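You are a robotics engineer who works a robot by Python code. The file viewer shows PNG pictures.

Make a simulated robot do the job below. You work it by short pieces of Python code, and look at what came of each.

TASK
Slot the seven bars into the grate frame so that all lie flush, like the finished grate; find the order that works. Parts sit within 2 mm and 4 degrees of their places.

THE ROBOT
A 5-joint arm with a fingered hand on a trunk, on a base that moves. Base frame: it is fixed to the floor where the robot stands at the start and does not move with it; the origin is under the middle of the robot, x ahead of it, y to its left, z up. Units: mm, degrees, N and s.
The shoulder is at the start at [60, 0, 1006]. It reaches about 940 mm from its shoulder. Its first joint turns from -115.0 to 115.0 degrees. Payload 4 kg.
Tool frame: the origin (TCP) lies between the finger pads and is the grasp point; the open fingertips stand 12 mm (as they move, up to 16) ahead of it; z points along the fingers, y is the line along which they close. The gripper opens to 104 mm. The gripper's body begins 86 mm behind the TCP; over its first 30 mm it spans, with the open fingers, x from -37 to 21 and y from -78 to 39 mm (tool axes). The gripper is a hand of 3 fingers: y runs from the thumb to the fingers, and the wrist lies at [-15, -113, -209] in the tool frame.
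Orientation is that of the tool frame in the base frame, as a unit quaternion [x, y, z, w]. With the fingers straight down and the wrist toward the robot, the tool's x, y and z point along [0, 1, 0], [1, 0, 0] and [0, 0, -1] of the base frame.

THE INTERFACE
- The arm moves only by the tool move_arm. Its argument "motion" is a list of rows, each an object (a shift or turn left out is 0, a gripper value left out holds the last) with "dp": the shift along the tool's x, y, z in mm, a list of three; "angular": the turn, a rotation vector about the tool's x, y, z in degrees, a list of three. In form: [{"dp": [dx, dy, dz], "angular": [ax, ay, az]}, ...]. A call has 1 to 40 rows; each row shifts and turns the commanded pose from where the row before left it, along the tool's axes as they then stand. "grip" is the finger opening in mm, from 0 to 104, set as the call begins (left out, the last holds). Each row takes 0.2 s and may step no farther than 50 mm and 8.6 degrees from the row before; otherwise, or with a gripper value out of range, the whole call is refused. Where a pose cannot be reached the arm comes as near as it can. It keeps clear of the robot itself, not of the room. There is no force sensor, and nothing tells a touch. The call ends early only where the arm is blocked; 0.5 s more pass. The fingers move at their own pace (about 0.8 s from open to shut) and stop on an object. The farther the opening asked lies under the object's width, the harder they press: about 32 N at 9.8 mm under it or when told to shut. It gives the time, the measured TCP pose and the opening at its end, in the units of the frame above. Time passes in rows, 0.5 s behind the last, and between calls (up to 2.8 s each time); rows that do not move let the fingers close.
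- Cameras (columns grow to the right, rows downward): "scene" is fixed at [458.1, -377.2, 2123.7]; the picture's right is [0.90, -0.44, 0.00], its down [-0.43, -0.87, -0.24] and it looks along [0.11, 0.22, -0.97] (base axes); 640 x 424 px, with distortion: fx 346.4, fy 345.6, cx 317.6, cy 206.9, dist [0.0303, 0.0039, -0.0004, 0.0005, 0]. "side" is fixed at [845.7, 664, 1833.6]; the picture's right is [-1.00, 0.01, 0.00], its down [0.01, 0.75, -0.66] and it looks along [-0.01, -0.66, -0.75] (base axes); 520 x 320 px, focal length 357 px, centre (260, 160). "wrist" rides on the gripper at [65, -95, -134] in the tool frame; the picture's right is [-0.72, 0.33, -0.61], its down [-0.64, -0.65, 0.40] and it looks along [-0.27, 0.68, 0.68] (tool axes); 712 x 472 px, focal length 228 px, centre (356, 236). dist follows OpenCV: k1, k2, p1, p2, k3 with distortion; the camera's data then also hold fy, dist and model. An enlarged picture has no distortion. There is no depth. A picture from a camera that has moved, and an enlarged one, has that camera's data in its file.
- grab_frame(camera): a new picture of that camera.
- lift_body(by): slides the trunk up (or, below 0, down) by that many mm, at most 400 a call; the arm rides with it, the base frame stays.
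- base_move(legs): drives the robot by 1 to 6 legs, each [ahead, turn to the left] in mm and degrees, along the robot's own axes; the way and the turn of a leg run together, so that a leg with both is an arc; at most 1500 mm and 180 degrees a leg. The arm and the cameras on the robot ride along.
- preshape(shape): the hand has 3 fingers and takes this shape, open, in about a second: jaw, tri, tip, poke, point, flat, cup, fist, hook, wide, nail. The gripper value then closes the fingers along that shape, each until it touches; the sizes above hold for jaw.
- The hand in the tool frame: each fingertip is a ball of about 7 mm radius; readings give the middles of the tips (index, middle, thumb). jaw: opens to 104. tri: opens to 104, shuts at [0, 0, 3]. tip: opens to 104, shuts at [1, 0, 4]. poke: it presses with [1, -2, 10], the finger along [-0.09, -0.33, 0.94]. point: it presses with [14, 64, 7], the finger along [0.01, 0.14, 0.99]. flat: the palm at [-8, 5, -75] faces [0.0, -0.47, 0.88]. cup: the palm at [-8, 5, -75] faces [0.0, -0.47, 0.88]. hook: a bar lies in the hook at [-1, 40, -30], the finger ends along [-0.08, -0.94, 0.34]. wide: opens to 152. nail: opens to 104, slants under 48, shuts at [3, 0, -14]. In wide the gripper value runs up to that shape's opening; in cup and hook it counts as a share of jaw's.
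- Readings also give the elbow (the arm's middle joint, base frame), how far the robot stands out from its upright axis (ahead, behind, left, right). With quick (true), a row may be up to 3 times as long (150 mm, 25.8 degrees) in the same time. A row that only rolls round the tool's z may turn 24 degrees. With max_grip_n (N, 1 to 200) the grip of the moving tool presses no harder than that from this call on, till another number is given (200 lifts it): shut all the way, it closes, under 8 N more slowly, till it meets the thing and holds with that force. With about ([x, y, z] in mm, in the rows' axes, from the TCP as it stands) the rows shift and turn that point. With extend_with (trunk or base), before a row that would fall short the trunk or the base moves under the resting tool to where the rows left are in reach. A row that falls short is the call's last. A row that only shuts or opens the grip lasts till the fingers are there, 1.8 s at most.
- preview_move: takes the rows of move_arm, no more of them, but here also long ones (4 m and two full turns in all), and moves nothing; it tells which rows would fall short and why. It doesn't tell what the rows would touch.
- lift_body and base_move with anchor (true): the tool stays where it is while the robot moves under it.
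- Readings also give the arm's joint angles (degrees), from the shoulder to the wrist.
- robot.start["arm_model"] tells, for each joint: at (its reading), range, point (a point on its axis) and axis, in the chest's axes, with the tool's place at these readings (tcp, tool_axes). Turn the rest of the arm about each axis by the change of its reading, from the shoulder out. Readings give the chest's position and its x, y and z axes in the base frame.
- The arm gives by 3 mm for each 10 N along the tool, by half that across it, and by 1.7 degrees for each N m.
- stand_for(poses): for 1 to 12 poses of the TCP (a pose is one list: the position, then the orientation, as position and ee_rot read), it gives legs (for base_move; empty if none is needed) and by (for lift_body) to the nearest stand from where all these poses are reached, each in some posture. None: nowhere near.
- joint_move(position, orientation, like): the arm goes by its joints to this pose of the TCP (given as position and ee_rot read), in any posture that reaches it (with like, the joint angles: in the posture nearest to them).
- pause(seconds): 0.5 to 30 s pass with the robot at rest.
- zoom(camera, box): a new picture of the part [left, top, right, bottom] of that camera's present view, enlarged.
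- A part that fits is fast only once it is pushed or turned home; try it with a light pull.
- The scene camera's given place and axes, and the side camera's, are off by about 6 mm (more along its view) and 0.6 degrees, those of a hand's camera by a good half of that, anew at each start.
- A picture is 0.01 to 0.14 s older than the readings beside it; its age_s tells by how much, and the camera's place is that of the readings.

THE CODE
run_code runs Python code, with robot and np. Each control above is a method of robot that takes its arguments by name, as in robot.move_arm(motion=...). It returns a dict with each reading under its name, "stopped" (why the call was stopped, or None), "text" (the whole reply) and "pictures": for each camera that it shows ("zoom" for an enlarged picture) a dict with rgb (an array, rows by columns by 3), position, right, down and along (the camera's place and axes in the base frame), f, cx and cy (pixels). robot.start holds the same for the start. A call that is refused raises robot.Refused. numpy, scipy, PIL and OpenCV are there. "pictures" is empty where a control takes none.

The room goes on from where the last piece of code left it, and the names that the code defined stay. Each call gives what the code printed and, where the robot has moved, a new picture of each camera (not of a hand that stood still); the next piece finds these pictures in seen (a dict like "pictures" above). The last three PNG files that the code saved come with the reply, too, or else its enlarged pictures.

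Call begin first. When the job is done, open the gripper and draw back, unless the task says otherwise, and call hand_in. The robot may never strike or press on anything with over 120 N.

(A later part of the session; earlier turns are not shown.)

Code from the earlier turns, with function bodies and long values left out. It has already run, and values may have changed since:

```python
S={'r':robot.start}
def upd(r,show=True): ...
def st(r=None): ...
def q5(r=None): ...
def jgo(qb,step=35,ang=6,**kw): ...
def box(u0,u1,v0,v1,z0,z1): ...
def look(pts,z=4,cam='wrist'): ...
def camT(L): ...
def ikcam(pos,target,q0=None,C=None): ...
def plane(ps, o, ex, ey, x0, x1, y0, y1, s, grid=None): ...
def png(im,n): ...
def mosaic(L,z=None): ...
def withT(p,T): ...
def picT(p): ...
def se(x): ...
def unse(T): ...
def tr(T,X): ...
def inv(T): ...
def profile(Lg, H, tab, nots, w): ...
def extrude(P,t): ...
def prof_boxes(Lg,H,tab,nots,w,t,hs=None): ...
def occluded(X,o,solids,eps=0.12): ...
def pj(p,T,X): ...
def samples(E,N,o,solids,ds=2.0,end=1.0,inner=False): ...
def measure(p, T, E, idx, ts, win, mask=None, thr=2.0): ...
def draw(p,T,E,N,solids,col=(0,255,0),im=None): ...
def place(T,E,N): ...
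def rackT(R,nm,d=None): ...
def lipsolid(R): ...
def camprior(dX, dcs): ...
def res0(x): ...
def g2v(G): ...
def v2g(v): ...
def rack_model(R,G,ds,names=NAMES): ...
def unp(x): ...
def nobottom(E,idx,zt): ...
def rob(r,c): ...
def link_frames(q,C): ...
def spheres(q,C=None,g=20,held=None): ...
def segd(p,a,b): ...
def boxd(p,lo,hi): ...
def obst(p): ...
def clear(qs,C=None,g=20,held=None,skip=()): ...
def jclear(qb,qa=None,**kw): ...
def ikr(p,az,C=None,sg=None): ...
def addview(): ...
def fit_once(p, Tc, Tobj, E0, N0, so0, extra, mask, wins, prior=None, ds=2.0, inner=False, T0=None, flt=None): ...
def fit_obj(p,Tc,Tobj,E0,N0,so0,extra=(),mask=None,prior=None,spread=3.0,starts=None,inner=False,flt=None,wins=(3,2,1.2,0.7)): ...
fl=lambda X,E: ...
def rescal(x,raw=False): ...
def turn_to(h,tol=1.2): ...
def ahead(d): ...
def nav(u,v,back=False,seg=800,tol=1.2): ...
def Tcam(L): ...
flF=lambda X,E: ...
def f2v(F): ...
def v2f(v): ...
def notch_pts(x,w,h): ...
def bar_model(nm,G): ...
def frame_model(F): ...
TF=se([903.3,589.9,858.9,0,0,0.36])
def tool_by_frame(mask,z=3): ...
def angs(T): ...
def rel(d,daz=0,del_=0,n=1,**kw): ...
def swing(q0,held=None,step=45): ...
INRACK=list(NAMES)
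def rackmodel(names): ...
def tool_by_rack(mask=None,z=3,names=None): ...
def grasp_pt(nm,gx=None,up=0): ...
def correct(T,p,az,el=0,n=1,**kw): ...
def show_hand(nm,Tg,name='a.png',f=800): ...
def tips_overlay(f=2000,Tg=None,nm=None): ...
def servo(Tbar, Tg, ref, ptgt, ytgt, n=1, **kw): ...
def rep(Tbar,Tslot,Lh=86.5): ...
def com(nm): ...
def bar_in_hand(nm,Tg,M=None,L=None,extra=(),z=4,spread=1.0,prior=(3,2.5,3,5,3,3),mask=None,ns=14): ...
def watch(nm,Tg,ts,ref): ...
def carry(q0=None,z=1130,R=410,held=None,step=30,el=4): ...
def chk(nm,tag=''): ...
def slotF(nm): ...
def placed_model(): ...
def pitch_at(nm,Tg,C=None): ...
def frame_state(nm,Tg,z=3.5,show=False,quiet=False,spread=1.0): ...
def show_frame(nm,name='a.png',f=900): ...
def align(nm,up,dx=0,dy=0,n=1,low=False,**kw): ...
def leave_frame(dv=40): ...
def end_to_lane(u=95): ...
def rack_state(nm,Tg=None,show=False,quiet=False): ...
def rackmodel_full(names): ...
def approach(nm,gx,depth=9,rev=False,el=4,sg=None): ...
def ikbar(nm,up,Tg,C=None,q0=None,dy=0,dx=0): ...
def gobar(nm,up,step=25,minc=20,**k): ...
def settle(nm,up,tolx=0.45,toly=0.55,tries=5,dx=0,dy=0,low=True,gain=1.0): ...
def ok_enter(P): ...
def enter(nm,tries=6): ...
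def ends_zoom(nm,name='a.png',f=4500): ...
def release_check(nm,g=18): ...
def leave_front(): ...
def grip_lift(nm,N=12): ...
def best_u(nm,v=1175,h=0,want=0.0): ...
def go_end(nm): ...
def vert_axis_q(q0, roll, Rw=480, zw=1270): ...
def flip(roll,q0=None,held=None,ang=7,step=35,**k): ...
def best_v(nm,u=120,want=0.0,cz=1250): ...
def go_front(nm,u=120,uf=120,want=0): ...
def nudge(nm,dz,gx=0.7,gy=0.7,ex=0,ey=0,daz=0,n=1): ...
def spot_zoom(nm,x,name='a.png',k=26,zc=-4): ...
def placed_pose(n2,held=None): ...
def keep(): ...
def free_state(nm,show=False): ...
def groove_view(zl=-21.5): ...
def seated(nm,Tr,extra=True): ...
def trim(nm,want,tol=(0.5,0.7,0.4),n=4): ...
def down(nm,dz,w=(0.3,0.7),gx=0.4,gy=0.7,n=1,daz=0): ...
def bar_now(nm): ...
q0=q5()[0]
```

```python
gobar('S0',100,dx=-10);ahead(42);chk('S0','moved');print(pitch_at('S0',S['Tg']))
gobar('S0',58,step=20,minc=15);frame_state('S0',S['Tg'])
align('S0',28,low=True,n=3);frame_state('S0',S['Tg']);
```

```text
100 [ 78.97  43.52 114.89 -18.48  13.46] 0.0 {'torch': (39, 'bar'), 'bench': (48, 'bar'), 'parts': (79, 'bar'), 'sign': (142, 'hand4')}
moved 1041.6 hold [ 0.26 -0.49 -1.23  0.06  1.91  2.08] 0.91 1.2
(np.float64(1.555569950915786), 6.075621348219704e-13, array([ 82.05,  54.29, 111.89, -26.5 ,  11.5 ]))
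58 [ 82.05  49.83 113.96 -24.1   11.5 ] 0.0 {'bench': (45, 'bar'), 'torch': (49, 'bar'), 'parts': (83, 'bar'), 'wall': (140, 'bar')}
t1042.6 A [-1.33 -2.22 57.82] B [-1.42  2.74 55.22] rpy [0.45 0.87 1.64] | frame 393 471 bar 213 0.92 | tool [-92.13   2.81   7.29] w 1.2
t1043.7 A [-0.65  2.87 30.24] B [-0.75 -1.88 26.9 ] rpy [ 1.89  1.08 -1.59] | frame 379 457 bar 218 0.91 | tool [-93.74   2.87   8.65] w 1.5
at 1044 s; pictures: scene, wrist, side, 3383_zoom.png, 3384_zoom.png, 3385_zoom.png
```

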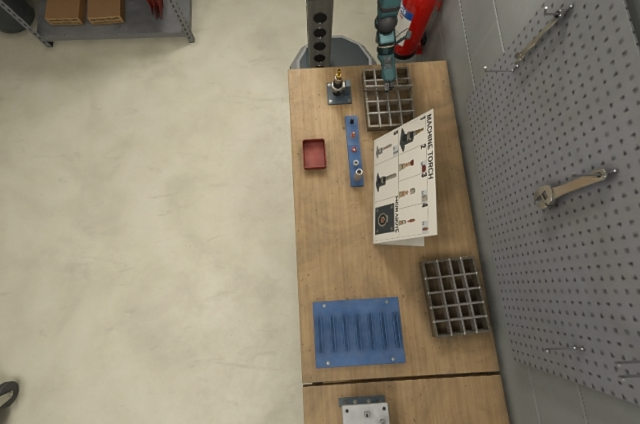

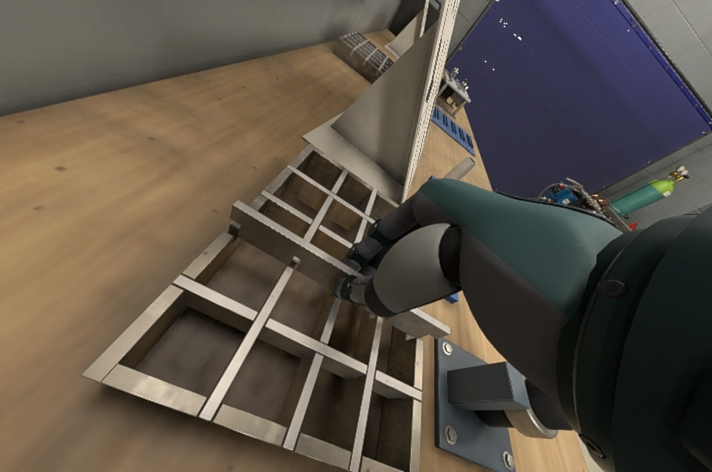

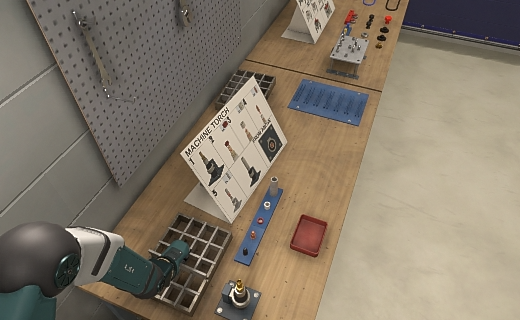

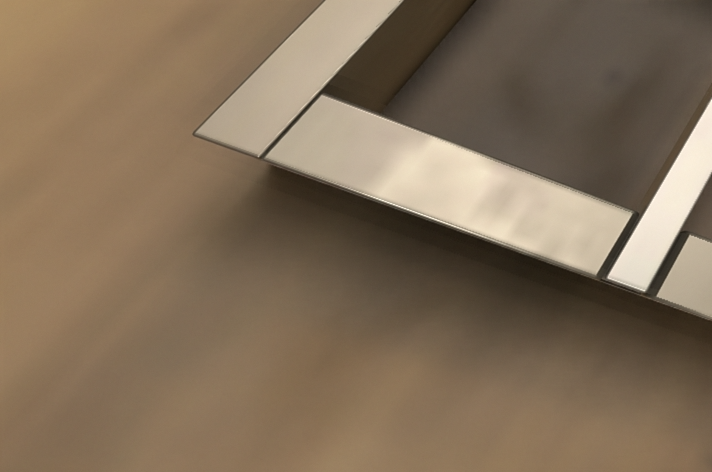

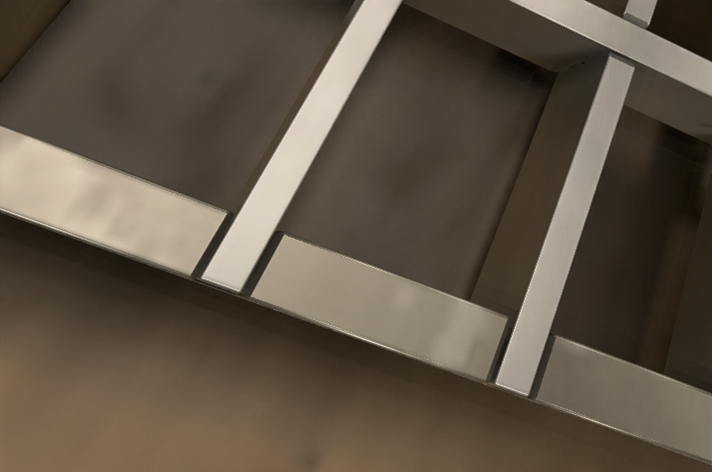

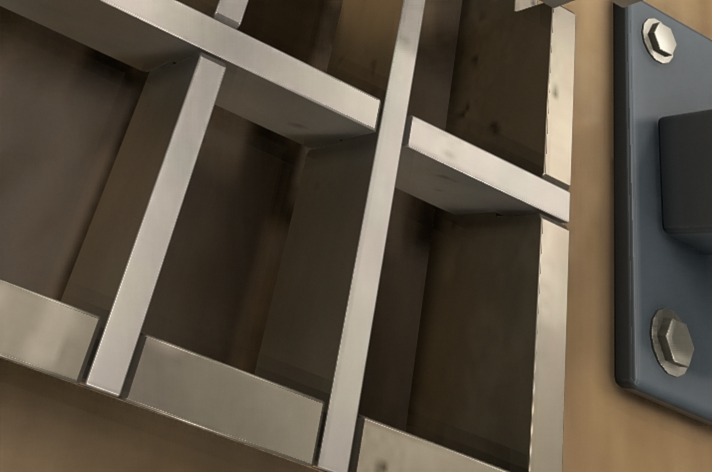

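```python
upd(robot.move_arm(motion=[{},{}],max_grip_n=8),False);frame_state('S0',S['Tg'])
align('S0',24,low=True,n=1);frame_state('S0',S['Tg']);print(inv(S['Tg'])[:3,3])
```

```text
t1044.4 A [-0.26  3.48 30.83] B [-0.47 -1.45 23.97] rpy [ 1.67  2.25 -1.67] | frame 383 459 bar 207 0.93 | tool [-93.73   2.83   8.63] w 1.9
t1045.2 A [-0.03 -0.37 32.31] B [-0.12 -1.44 26.88] rpy [-1.45  1.8  -0.33] | frame 388 461 bar 219 0.92 | tool [-92.1    4.59   7.65] w 2.0
[-1.63  0.08 -6.66]
at 1045 s; pictures: scene, wrist, side, 3406_zoom.png, 3407_zoom.png, 3408_zoom.png
```

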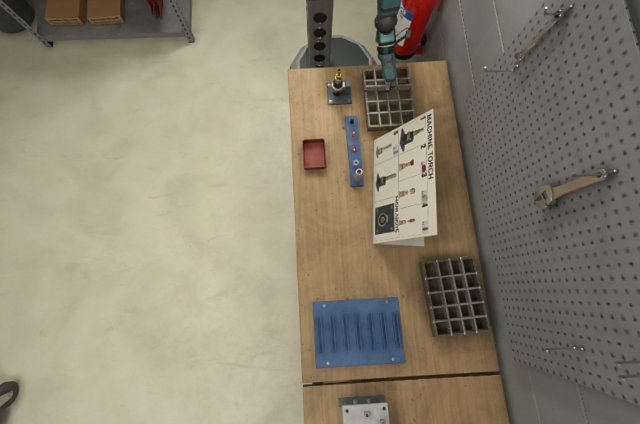

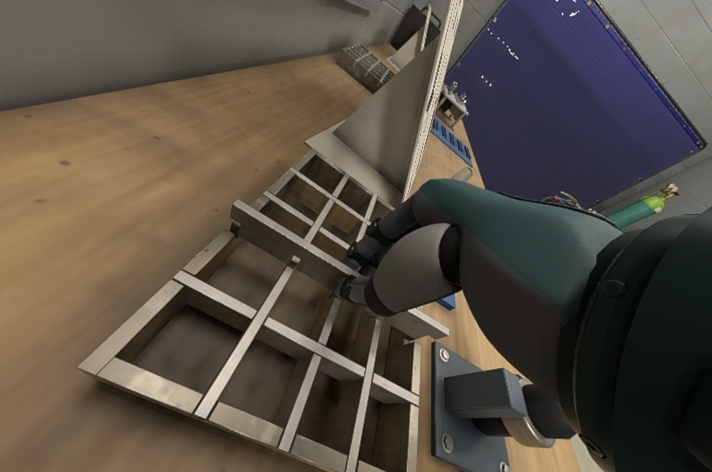

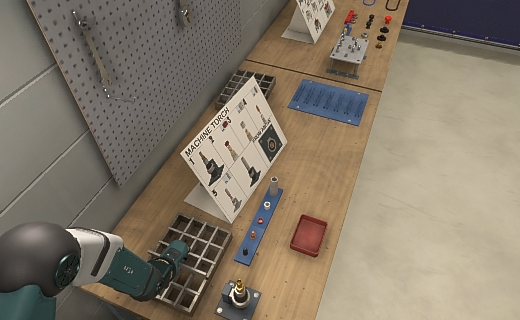

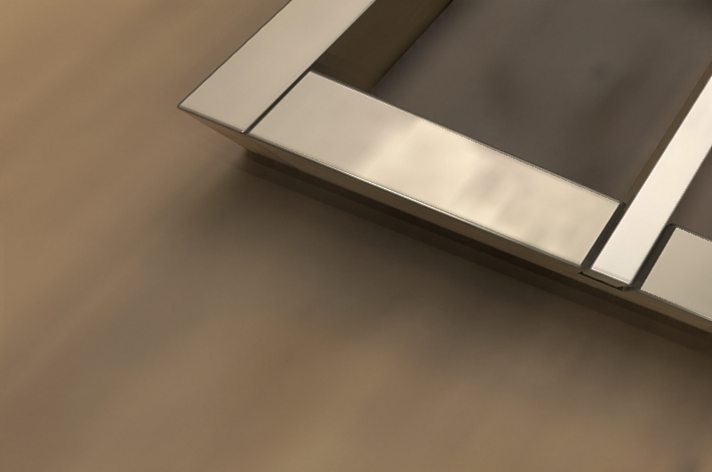

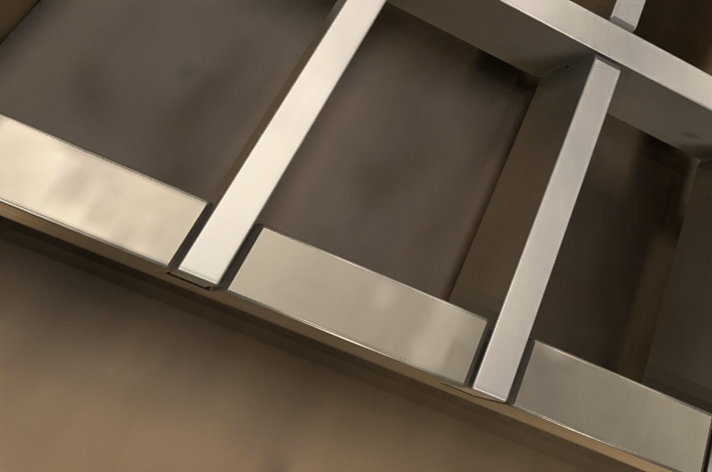

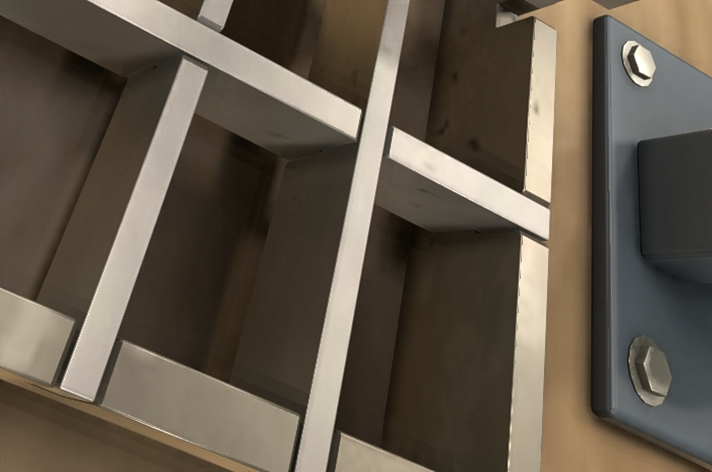

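```python
def midP():
    Lh=86.5;return tr(S['D'],[[-Lh,0,-15],[Lh,0,-15]])+[[Lh,0,15],[-Lh,0,15]]
def down2(nm,dz,gx=0.5,gy=0.7,ga=0.6,n=1):
    P=midP();nudge(nm,dz,gx=0,gy=0,ex=-gx*P[:,0].mean(),ey=-gy*P[:,1].mean(),daz=-ga*np.degrees((P[1,1]-P[0,1])/173),n=n);print('   mid',midP().round(2).tolist())
down2('S0',-5,n=2);down2('S0',-3)
```

```text
t1045.8 A [-0.04  0.4  27.78] B [-0.14 -0.58 21.93] rpy [-1.76  1.94 -0.3 ] | frame 390 462 bar 218 0.92 | tool [-92.08   4.75   7.65] w 1.9
   asked dz -5 got -4.7 tcp in bar [-1.69  0.08 -6.59]
   mid [[0.47, 0.86, 27.77], [0.37, -0.12, 21.91]]
t1046.5 A [-0.01 -0.02 24.96] B [-0.07 -0.35 20.29] rpy [-2.16  1.55 -0.08] | frame 392 463 bar 219 0.92 | tool [-91.5    4.73   7.19] w 1.9
   asked dz -3 got -2.2 tcp in bar [-1.7   0.1  -6.55]
   mid [[0.4, 0.55, 24.94], [0.33, 0.21, 20.27]]
at 1046 s; pictures: scene, wrist, side, 3429_zoom.png, 3430_zoom.png, 3431_zoom.png
```

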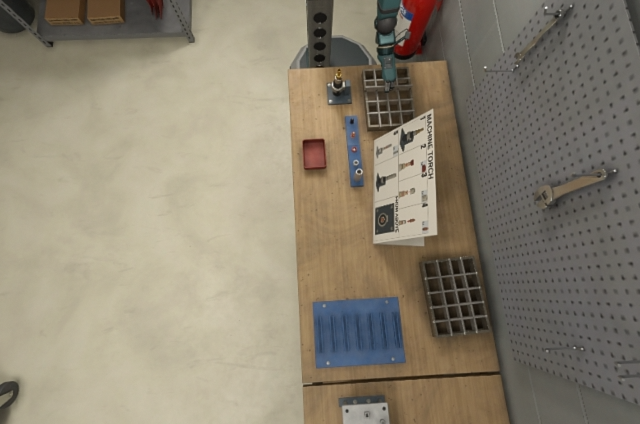

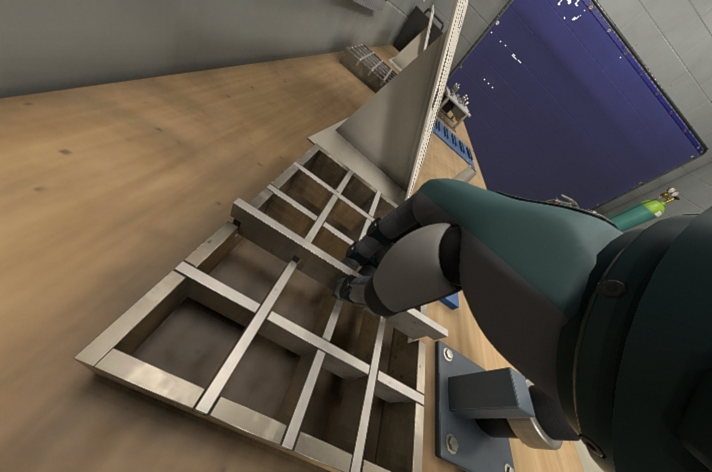

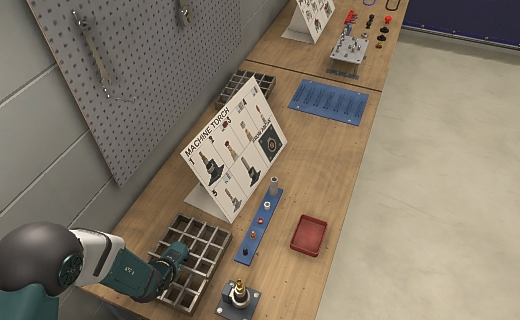

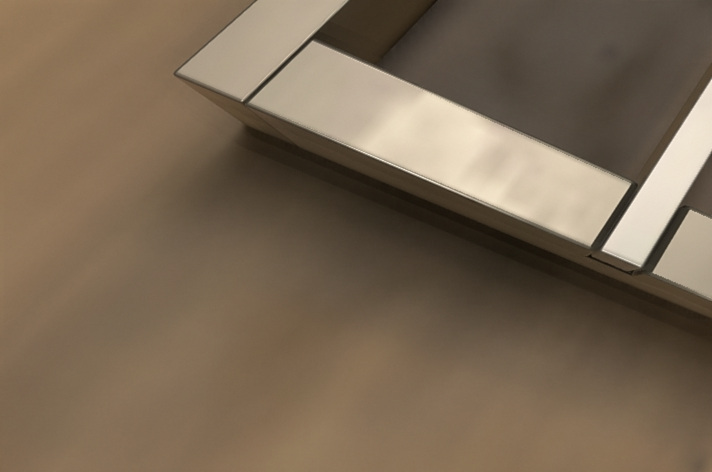

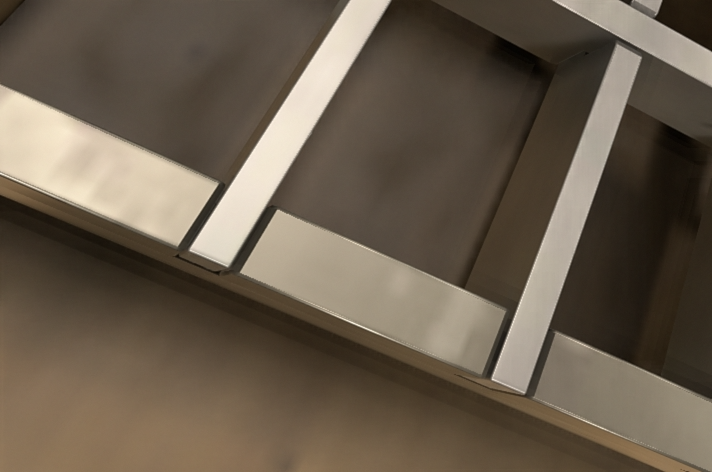

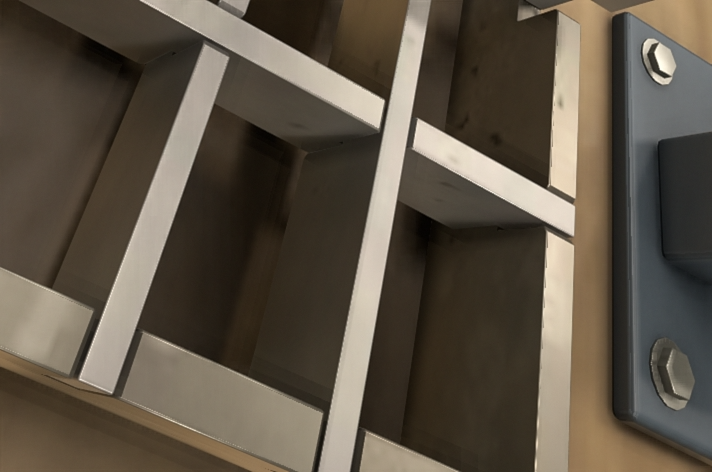

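```python
down2('S0',-3,ga=0,gx=0.3);down2('S0',-1.8,ga=0,gx=0.3);print(tr(inv(TF@slotF('S0'))@S['Tt'],S['r']['fingertips']))
```

```text
t1047.1 A [ 0.07 -0.41 22.47] B [-0.04  0.42 16.38] rpy [-1.85  2.01  0.31] | frame 385 460 bar 209 0.89 | tool [-91.51   4.74   7.2 ] w 1.9
   asked dz -3 got -3.1 tcp in bar [-1.77  0.12 -6.49]
   mid [[0.59, 0.08, 22.45], [0.48, 0.91, 16.36]]
t1047.5 A [ 0.06 -0.74 22.22] B [-0.04 -0.08 16.27] rpy [-1.88  1.97  0.25] | frame 385 463 bar 210 0.89 | tool [-91.51   4.76   7.2 ] w 1.9
   asked dz -1.8 got -0.2 tcp in bar [-1.72  0.11 -6.51]
   mid [[0.58, -0.25, 22.2], [0.48, 0.41, 16.25]]
[[  5.18  -6.35  10.48]
 [-10.7   -7.39   9.9 ]
 [ -0.68   7.41   8.24]]
at 1048 s; pictures: scene, wrist, side, 3452_zoom.png, 3453_zoom.png, 3454_zoom.png
```

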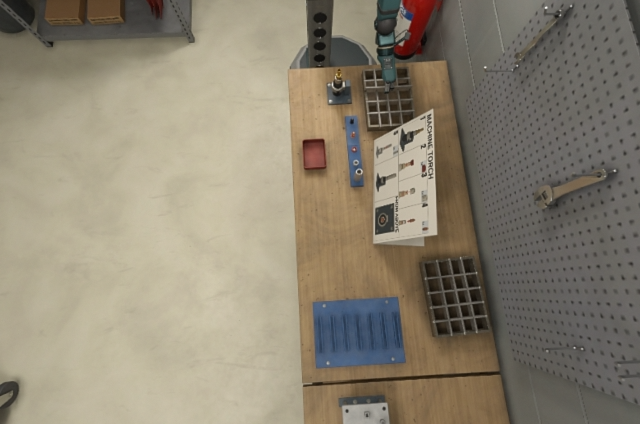

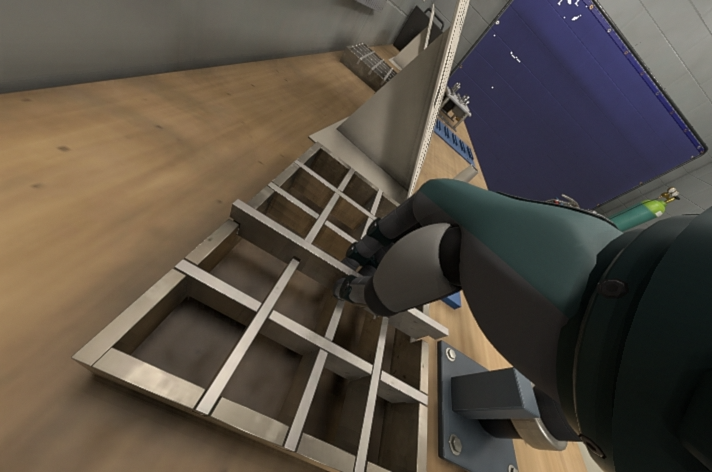

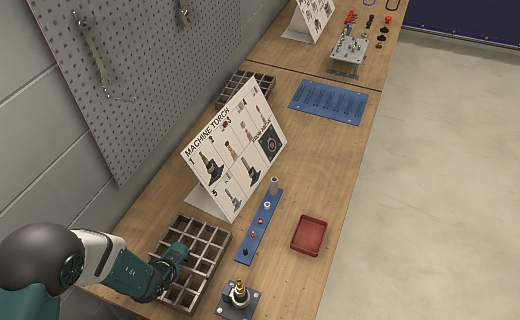

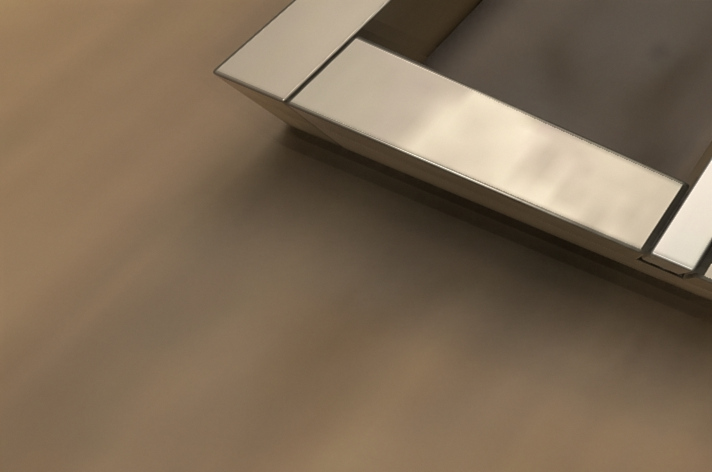

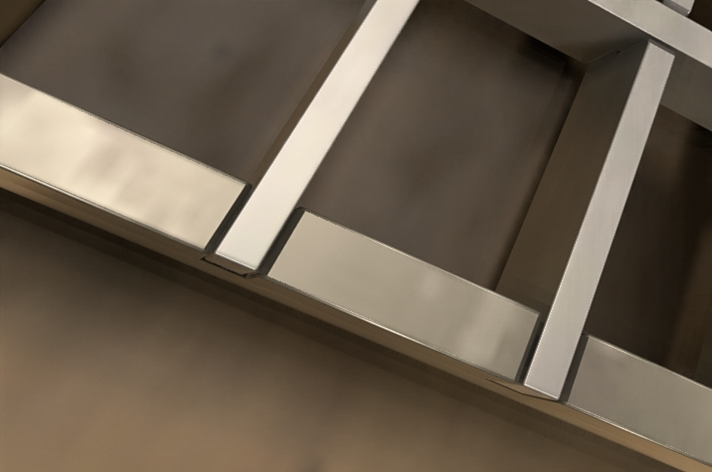

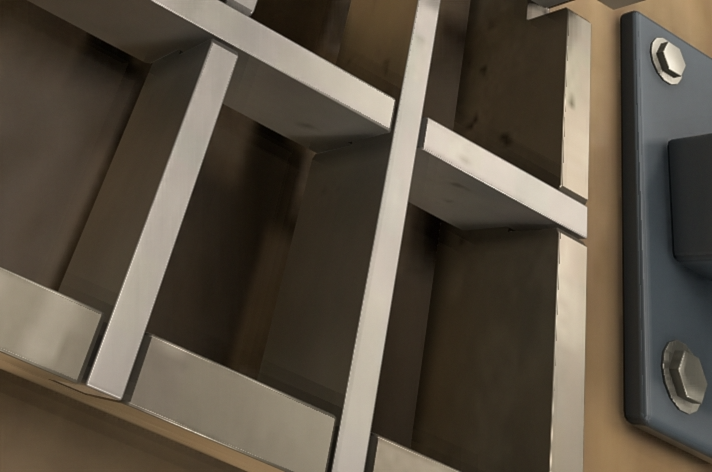

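```python
rel([0,0,1.0]);frame_state('S0',S['Tg']);keep()
for N in (5,3,2,1):
    upd(robot.move_arm(motion=[{},{}],max_grip_n=N),False);free_state('S0');print(N,'mid',midP().round(2).tolist())
    P=midP()
    if P[:,2].max()<13 or np.abs(P[:,1]).max()>1.1: break
show_frame('S0')
```

```text
t1047.9 A [ 0.04 -0.31 22.23] B [-0.06 -0.22 16.26] rpy [-1.74  1.98  0.06] | frame 382 459 bar 215 0.91 | tool [-91.51   4.68   7.19] w 1.9
t1048.4 A [-0.06  1.22 21.67] B [-0.16 -1.47 16.54] rpy [-0.94  1.71 -0.88] | frame 386 463 bar 217 0.91 | tool [-91.51   4.67   7.2 ] w 1.5
   tcp in slot [-0.98  0.62 12.7 ] tips [[5.1, -6.2, 10.4], [-11.8, -7.2, 8.2], [-0.8, 7.6, 8.2]]
5 mid [[0.38, 1.46, 21.66], [0.29, -1.23, 16.53]]
at 1048 s; pictures: scene, wrist, side, a.png
```

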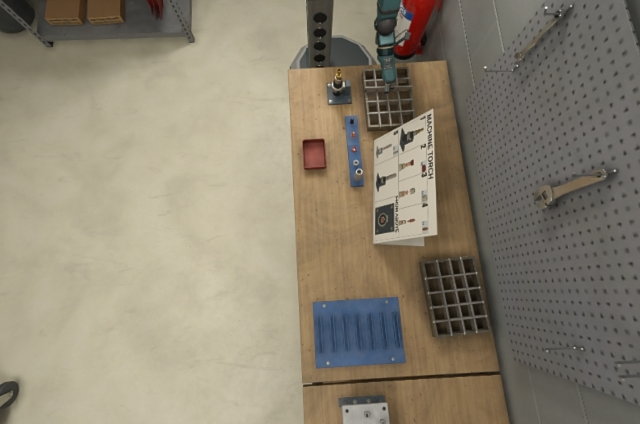

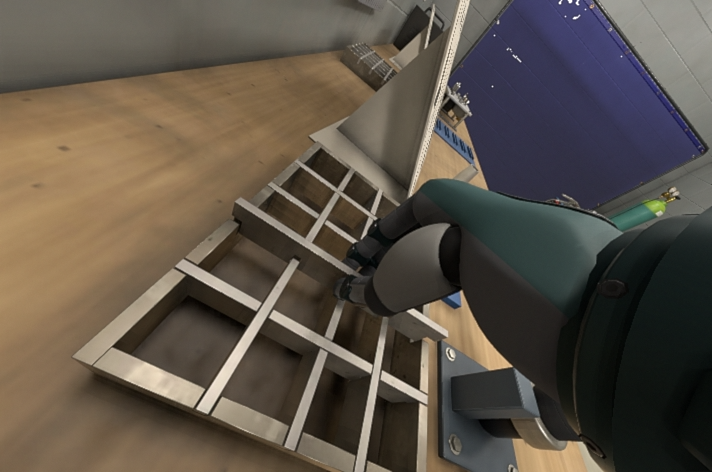

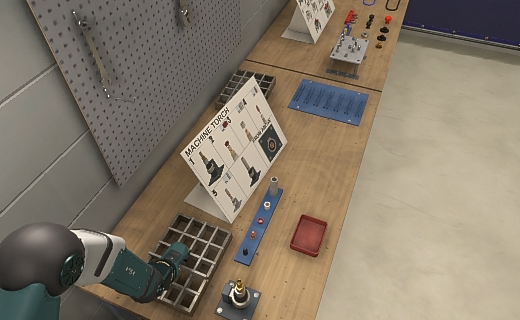

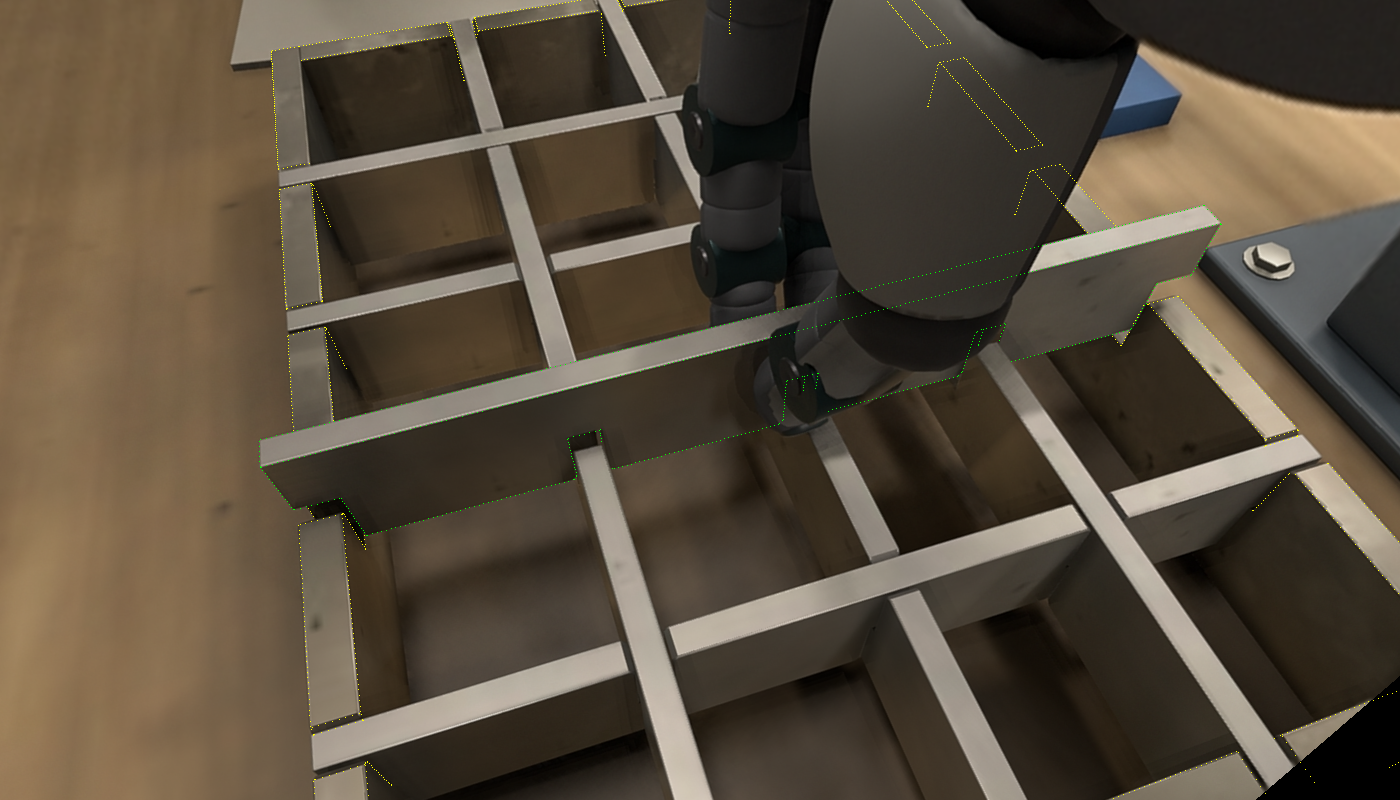

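```python
def fix_yaw(nm,bias=0.1):
    for i in range(3):
        P=midP();ya=np.degrees((P[1,1]-P[0,1])/173)
        if P[:,2].min()<13.5 or (np.abs(P[:,1]).max()<0.75): return
        rel([0,-0.6*P[:,1].mean(),0],0.85*(bias-ya));free_state(nm);print('  fix mid',midP().round(2).tolist())
fix_yaw('S0')
for N in (3,2,1):
    P=midP()
    if P[:,2].max()<13 or np.abs(P[:,1]).max()>1.1: break
    upd(robot.move_arm(motion=[{},{}],max_grip_n=N),False);free_state('S0');print(N,'mid',midP().round(2).tolist());fix_yaw('S0')
show_frame('S0')
```

```text
t1049.1 A [-0.05  1.82 21.76] B [-0.18 -0.87 15.68] rpy [ 1.04  2.01 -0.91] | frame 384 461 bar 212 0.92 | tool [-90.92   4.6    6.69] w 1.4
   tcp in slot [-1.18  0.61 12.59] tips [[5.6, -8.2, 8.3], [-11.5, -8.9, 8.1], [0.1, 8.4, 8.8]]
  fix mid [[0.47, 1.55, 21.75], [0.34, -1.15, 15.67]]
t1049.7 A [-0.07  1.8  21.75] B [-0.21 -0.84 15.43] rpy [ 2.19  2.08 -0.91] | frame 380 458 bar 215 0.92 | tool [-90.11   4.46   6.05] w 1.7
   tcp in slot [-1.17 -0.13 12.6 ] tips [[5.4, -6.9, 9.7], [-12.0, -8.0, 8.9], [-0.2, 9.1, 9.0]]
  fix mid [[0.47, 1.22, 21.73], [0.33, -1.42, 15.4]]
t1050.3 A [-0.19  1.75 21.8 ] B [-0.32 -0.92 15.48] rpy [ 0.23  2.09 -0.89] | frame 387 469 bar 218 0.93 | tool [-89.28   4.68   5.37] w 1.7
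   tcp in slot [-1.35  0.54 12.79] tips [[5.3, -6.2, 9.8], [-12.1, -7.4, 9.3], [-0.5, 9.8, 9.1]]
  fix mid [[0.36, 1.69, 21.8], [0.22, -0.98, 15.47]]
at 1050 s; pictures: scene, wrist, side, a.png
```

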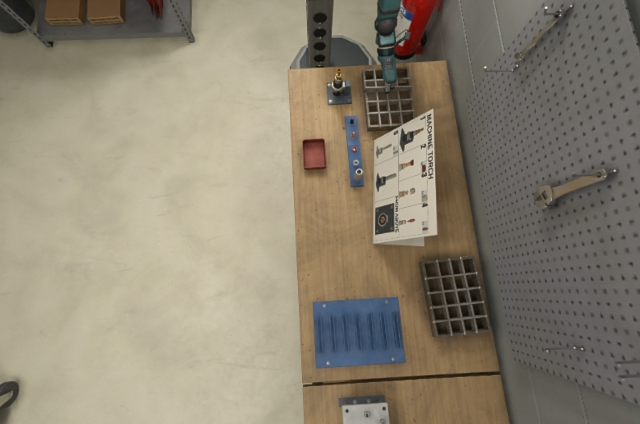

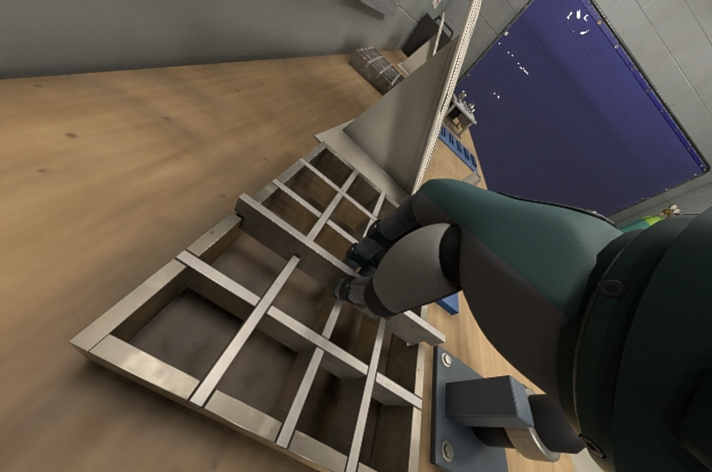

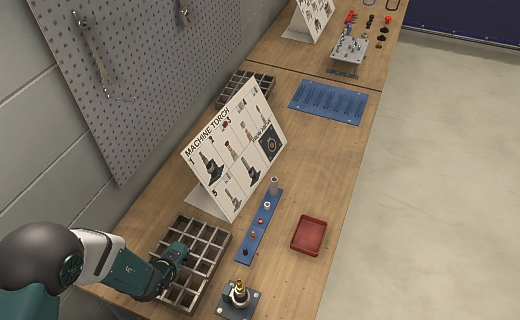

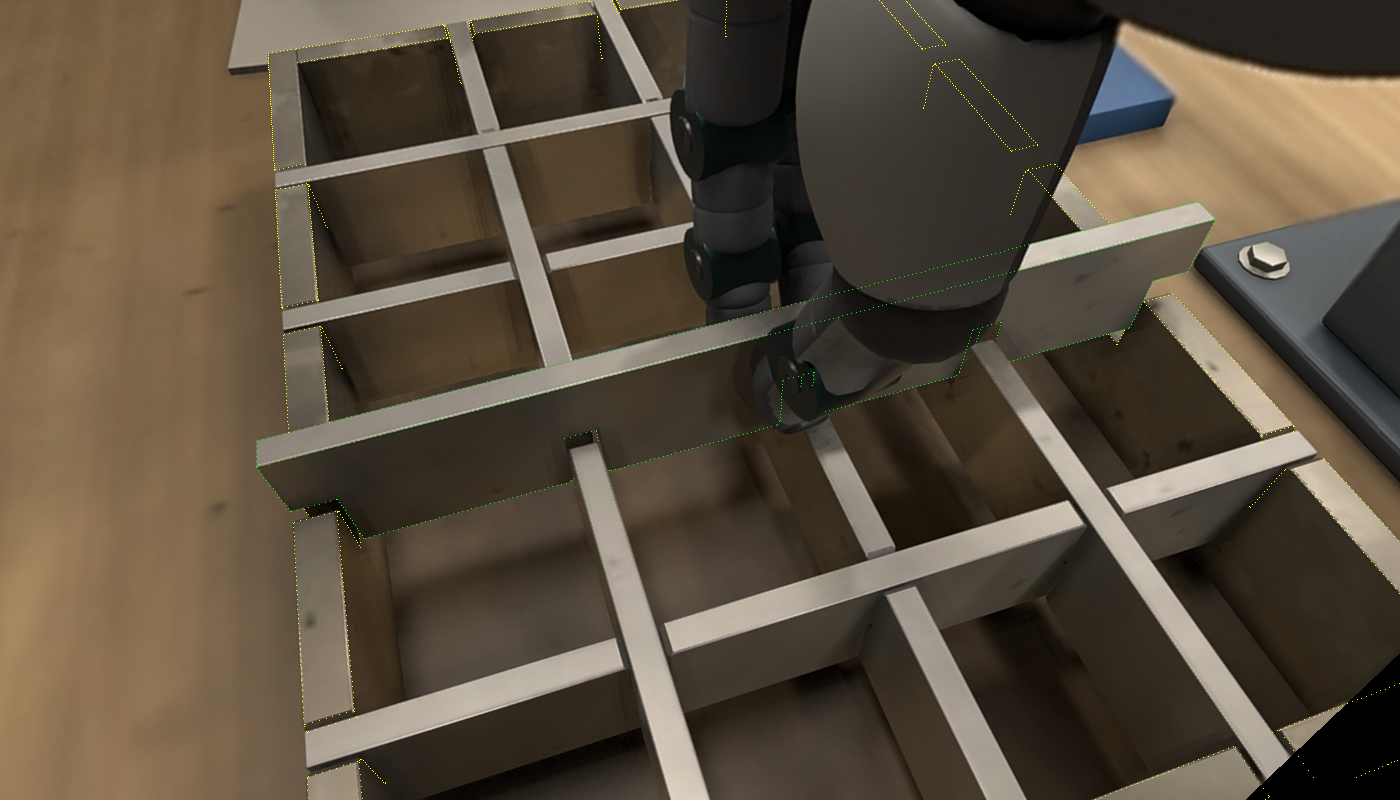

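```python
for N in (3,2,1):
    upd(robot.move_arm(motion=[{},{},{}],max_grip_n=N),False);free_state('S0');print(N,'mid',midP().round(2).tolist())
    P=midP()
    if P[:,2].max()<13 or np.abs(P[:,1]).max()>2.5: break
show_frame('S0')
```

```text
t1051.0 A [-0.81 -1.57 21.87] B [-0.91  4.23 21.34] rpy [-4.58  0.1   1.93] | frame 386 463 bar 172 0.73 | tool [-89.22   4.82   5.34] w 1.2
   tcp in slot [-1.47  0.59 13.14] tips [[4.5, -6.0, 10.4], [-12.5, -7.8, 8.8], [-1.6, 9.6, 9.7]]
3 mid [[-0.81, -0.37, 21.83], [-0.9, 5.43, 21.3]]
at 1051 s; pictures: scene, wrist, side, a.png
```

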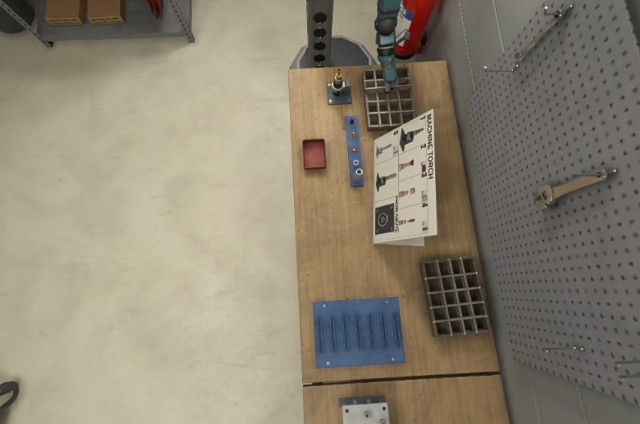

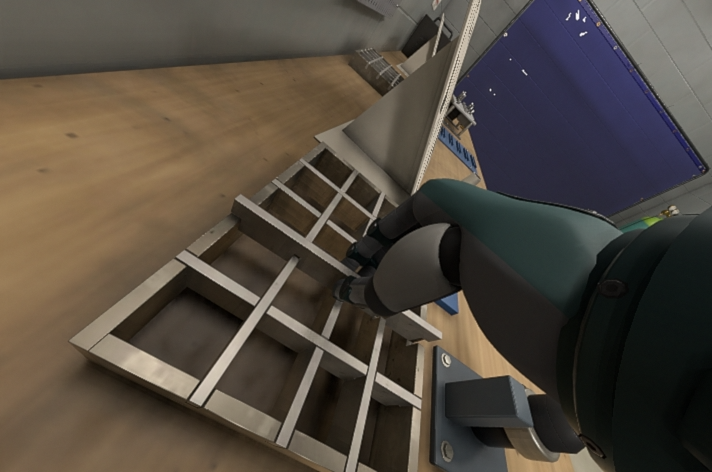

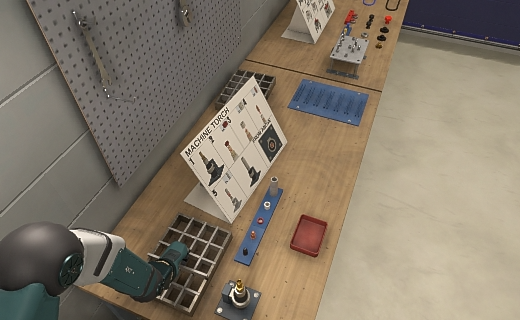

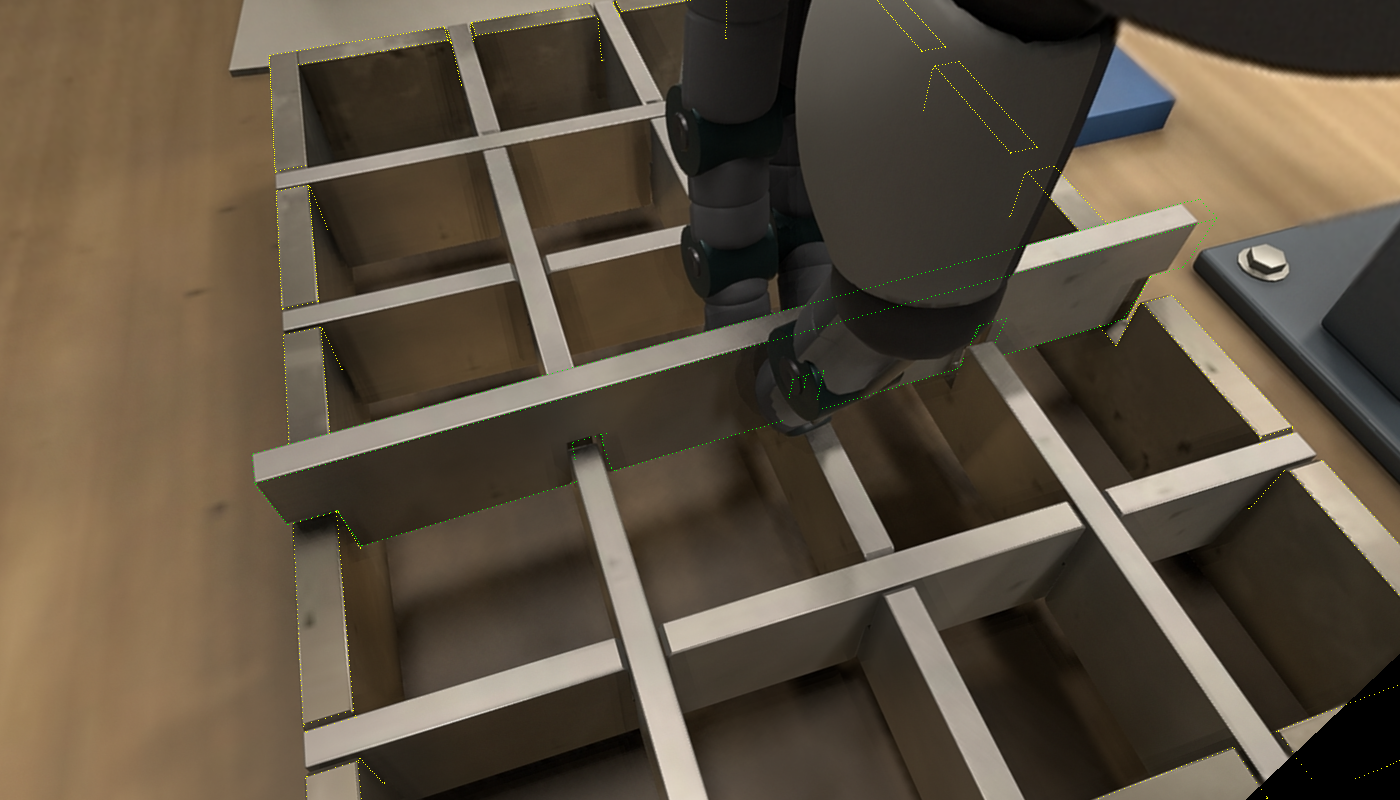

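```python
def refit(nm,hyps):
    Tt=S['Tt'];E,N,so=placed_model();ex=[(inv(Tt)@TF@a,b) for a,b in so];best=None
    for h in hyps:
        T,inf=bar_in_hand(nm,inv(Tt)@TF@slotF(nm)@se(h),S['M'],S['L'],extra=ex,ns=8,spread=0.8)
        if best is None or inf[1]>best[0]: best=(inf[1],T)
        if best[0]>0.86: break
    frame_state(nm,best[1],spread=0.3);keep();print('   mid',midP().round(2).tolist())
refit('S0',[[0,1,19,0,1,2],[0,0,19,0,0,2],[0,1,18,0,1,3],[0,1,17,0,0,2]]);show_frame('S0')
```

```text
t1051.0 A [ 0.21 -3.62 18.74] B [ 0.11  2.33 18.39] rpy [-3.43  0.06  1.98] | frame 385 468 bar 208 0.88 | tool [-89.22   4.82   5.35] w 1.2
   mid [[0.21, -2.73, 18.71], [0.11, 3.23, 18.36]]
at 1051 s; pictures: a.png
```

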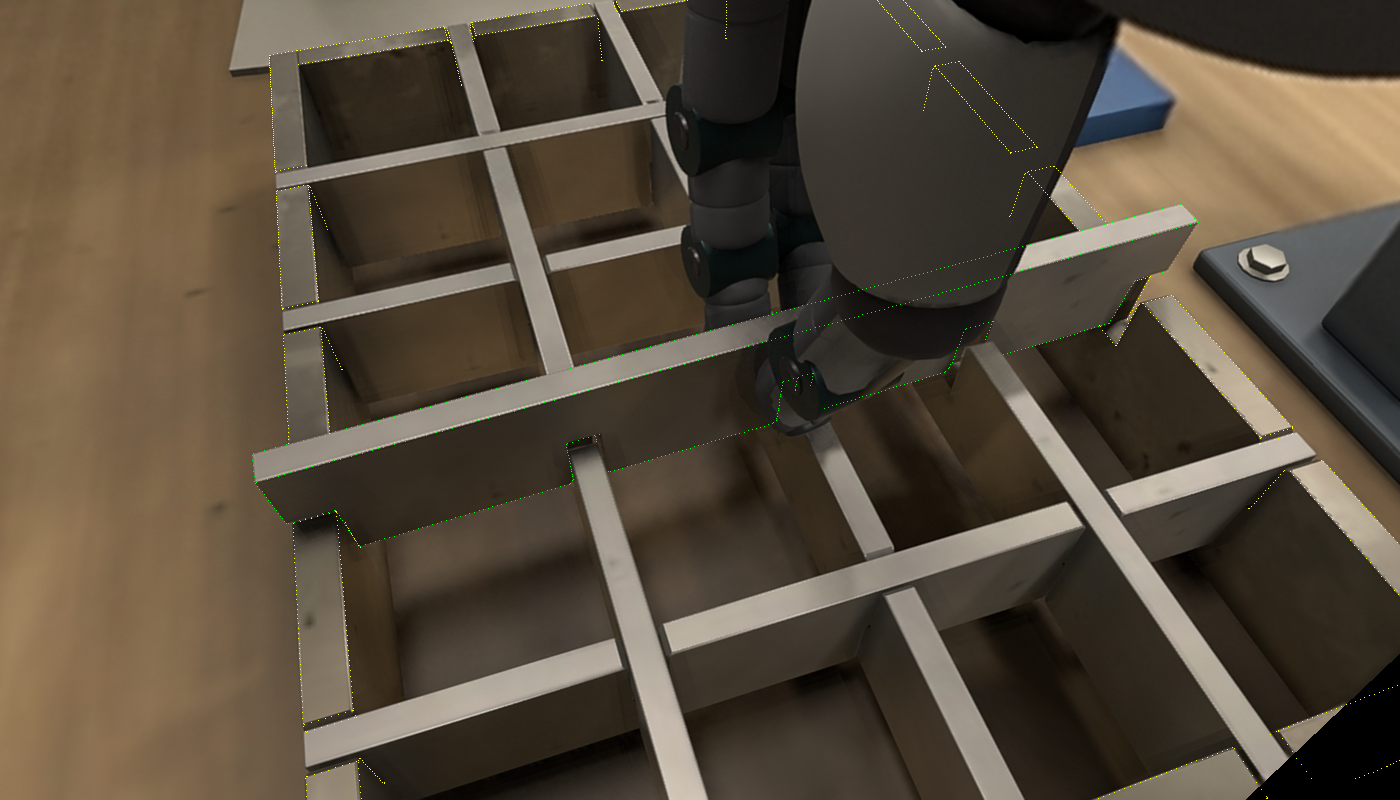

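```python
def track(nm,daz=0,dz=0):
    D=unse(S['D']);frame_state(nm,S['Tg'],quiet=True)
    if S['q'][1]<0.85:
        refit(nm,[D+[0,0,dz,0,0,daz],D,[0,0,0,0,0,0],[0,0,15,0,0,D[5]],[0,0,17,0,2,0],[0,0,17,0,-2,0],[0,0,17,0,0,-2],[0,0,17,0,0,2]])
    else: keep();print('t%.1f'%S['r']['clock'],'mid',midP().round(2).tolist(),'rpy',unse(S['D'])[3:],S['q'],angs(S['Tt']),S['r']['grip_width'])
for i in range(3):
    P=midP();ya=np.degrees((P[1,1]-P[0,1])/173)
    if P[:,2].min()<13.5 or np.abs(P[:,1]).max()<0.7: break
    rel([0,-0.5*P[:,1].mean(),0],-0.8*ya,n=2);track('S0',-0.8*ya)
```

```text
t1051.7 mid [[0.33, -3.29, 19.41], [0.22, 2.52, 17.51]] rpy [-0.13  0.63  1.92] (0.8228224508083857, 0.89) [-90.64   4.82   6.51] 1.1
t1052.4 mid [[0.49, -0.67, 19.89], [0.43, 1.48, 15.6]] rpy [-0.43  1.42  0.72] (0.8273821884758141, 0.92) [-92.05   4.77   7.66] 3.2
t1052.9 mid [[0.44, 0.39, 19.67], [0.38, 0.11, 15.15]] rpy [-0.31  1.5  -0.09] (0.8293217119913031, 0.94) [-92.68   4.77   8.16] 3.5
at 1053 s; pictures: scene, wrist, side, 3625_zoom.png, 3626_zoom.png, 3627_zoom.png
```

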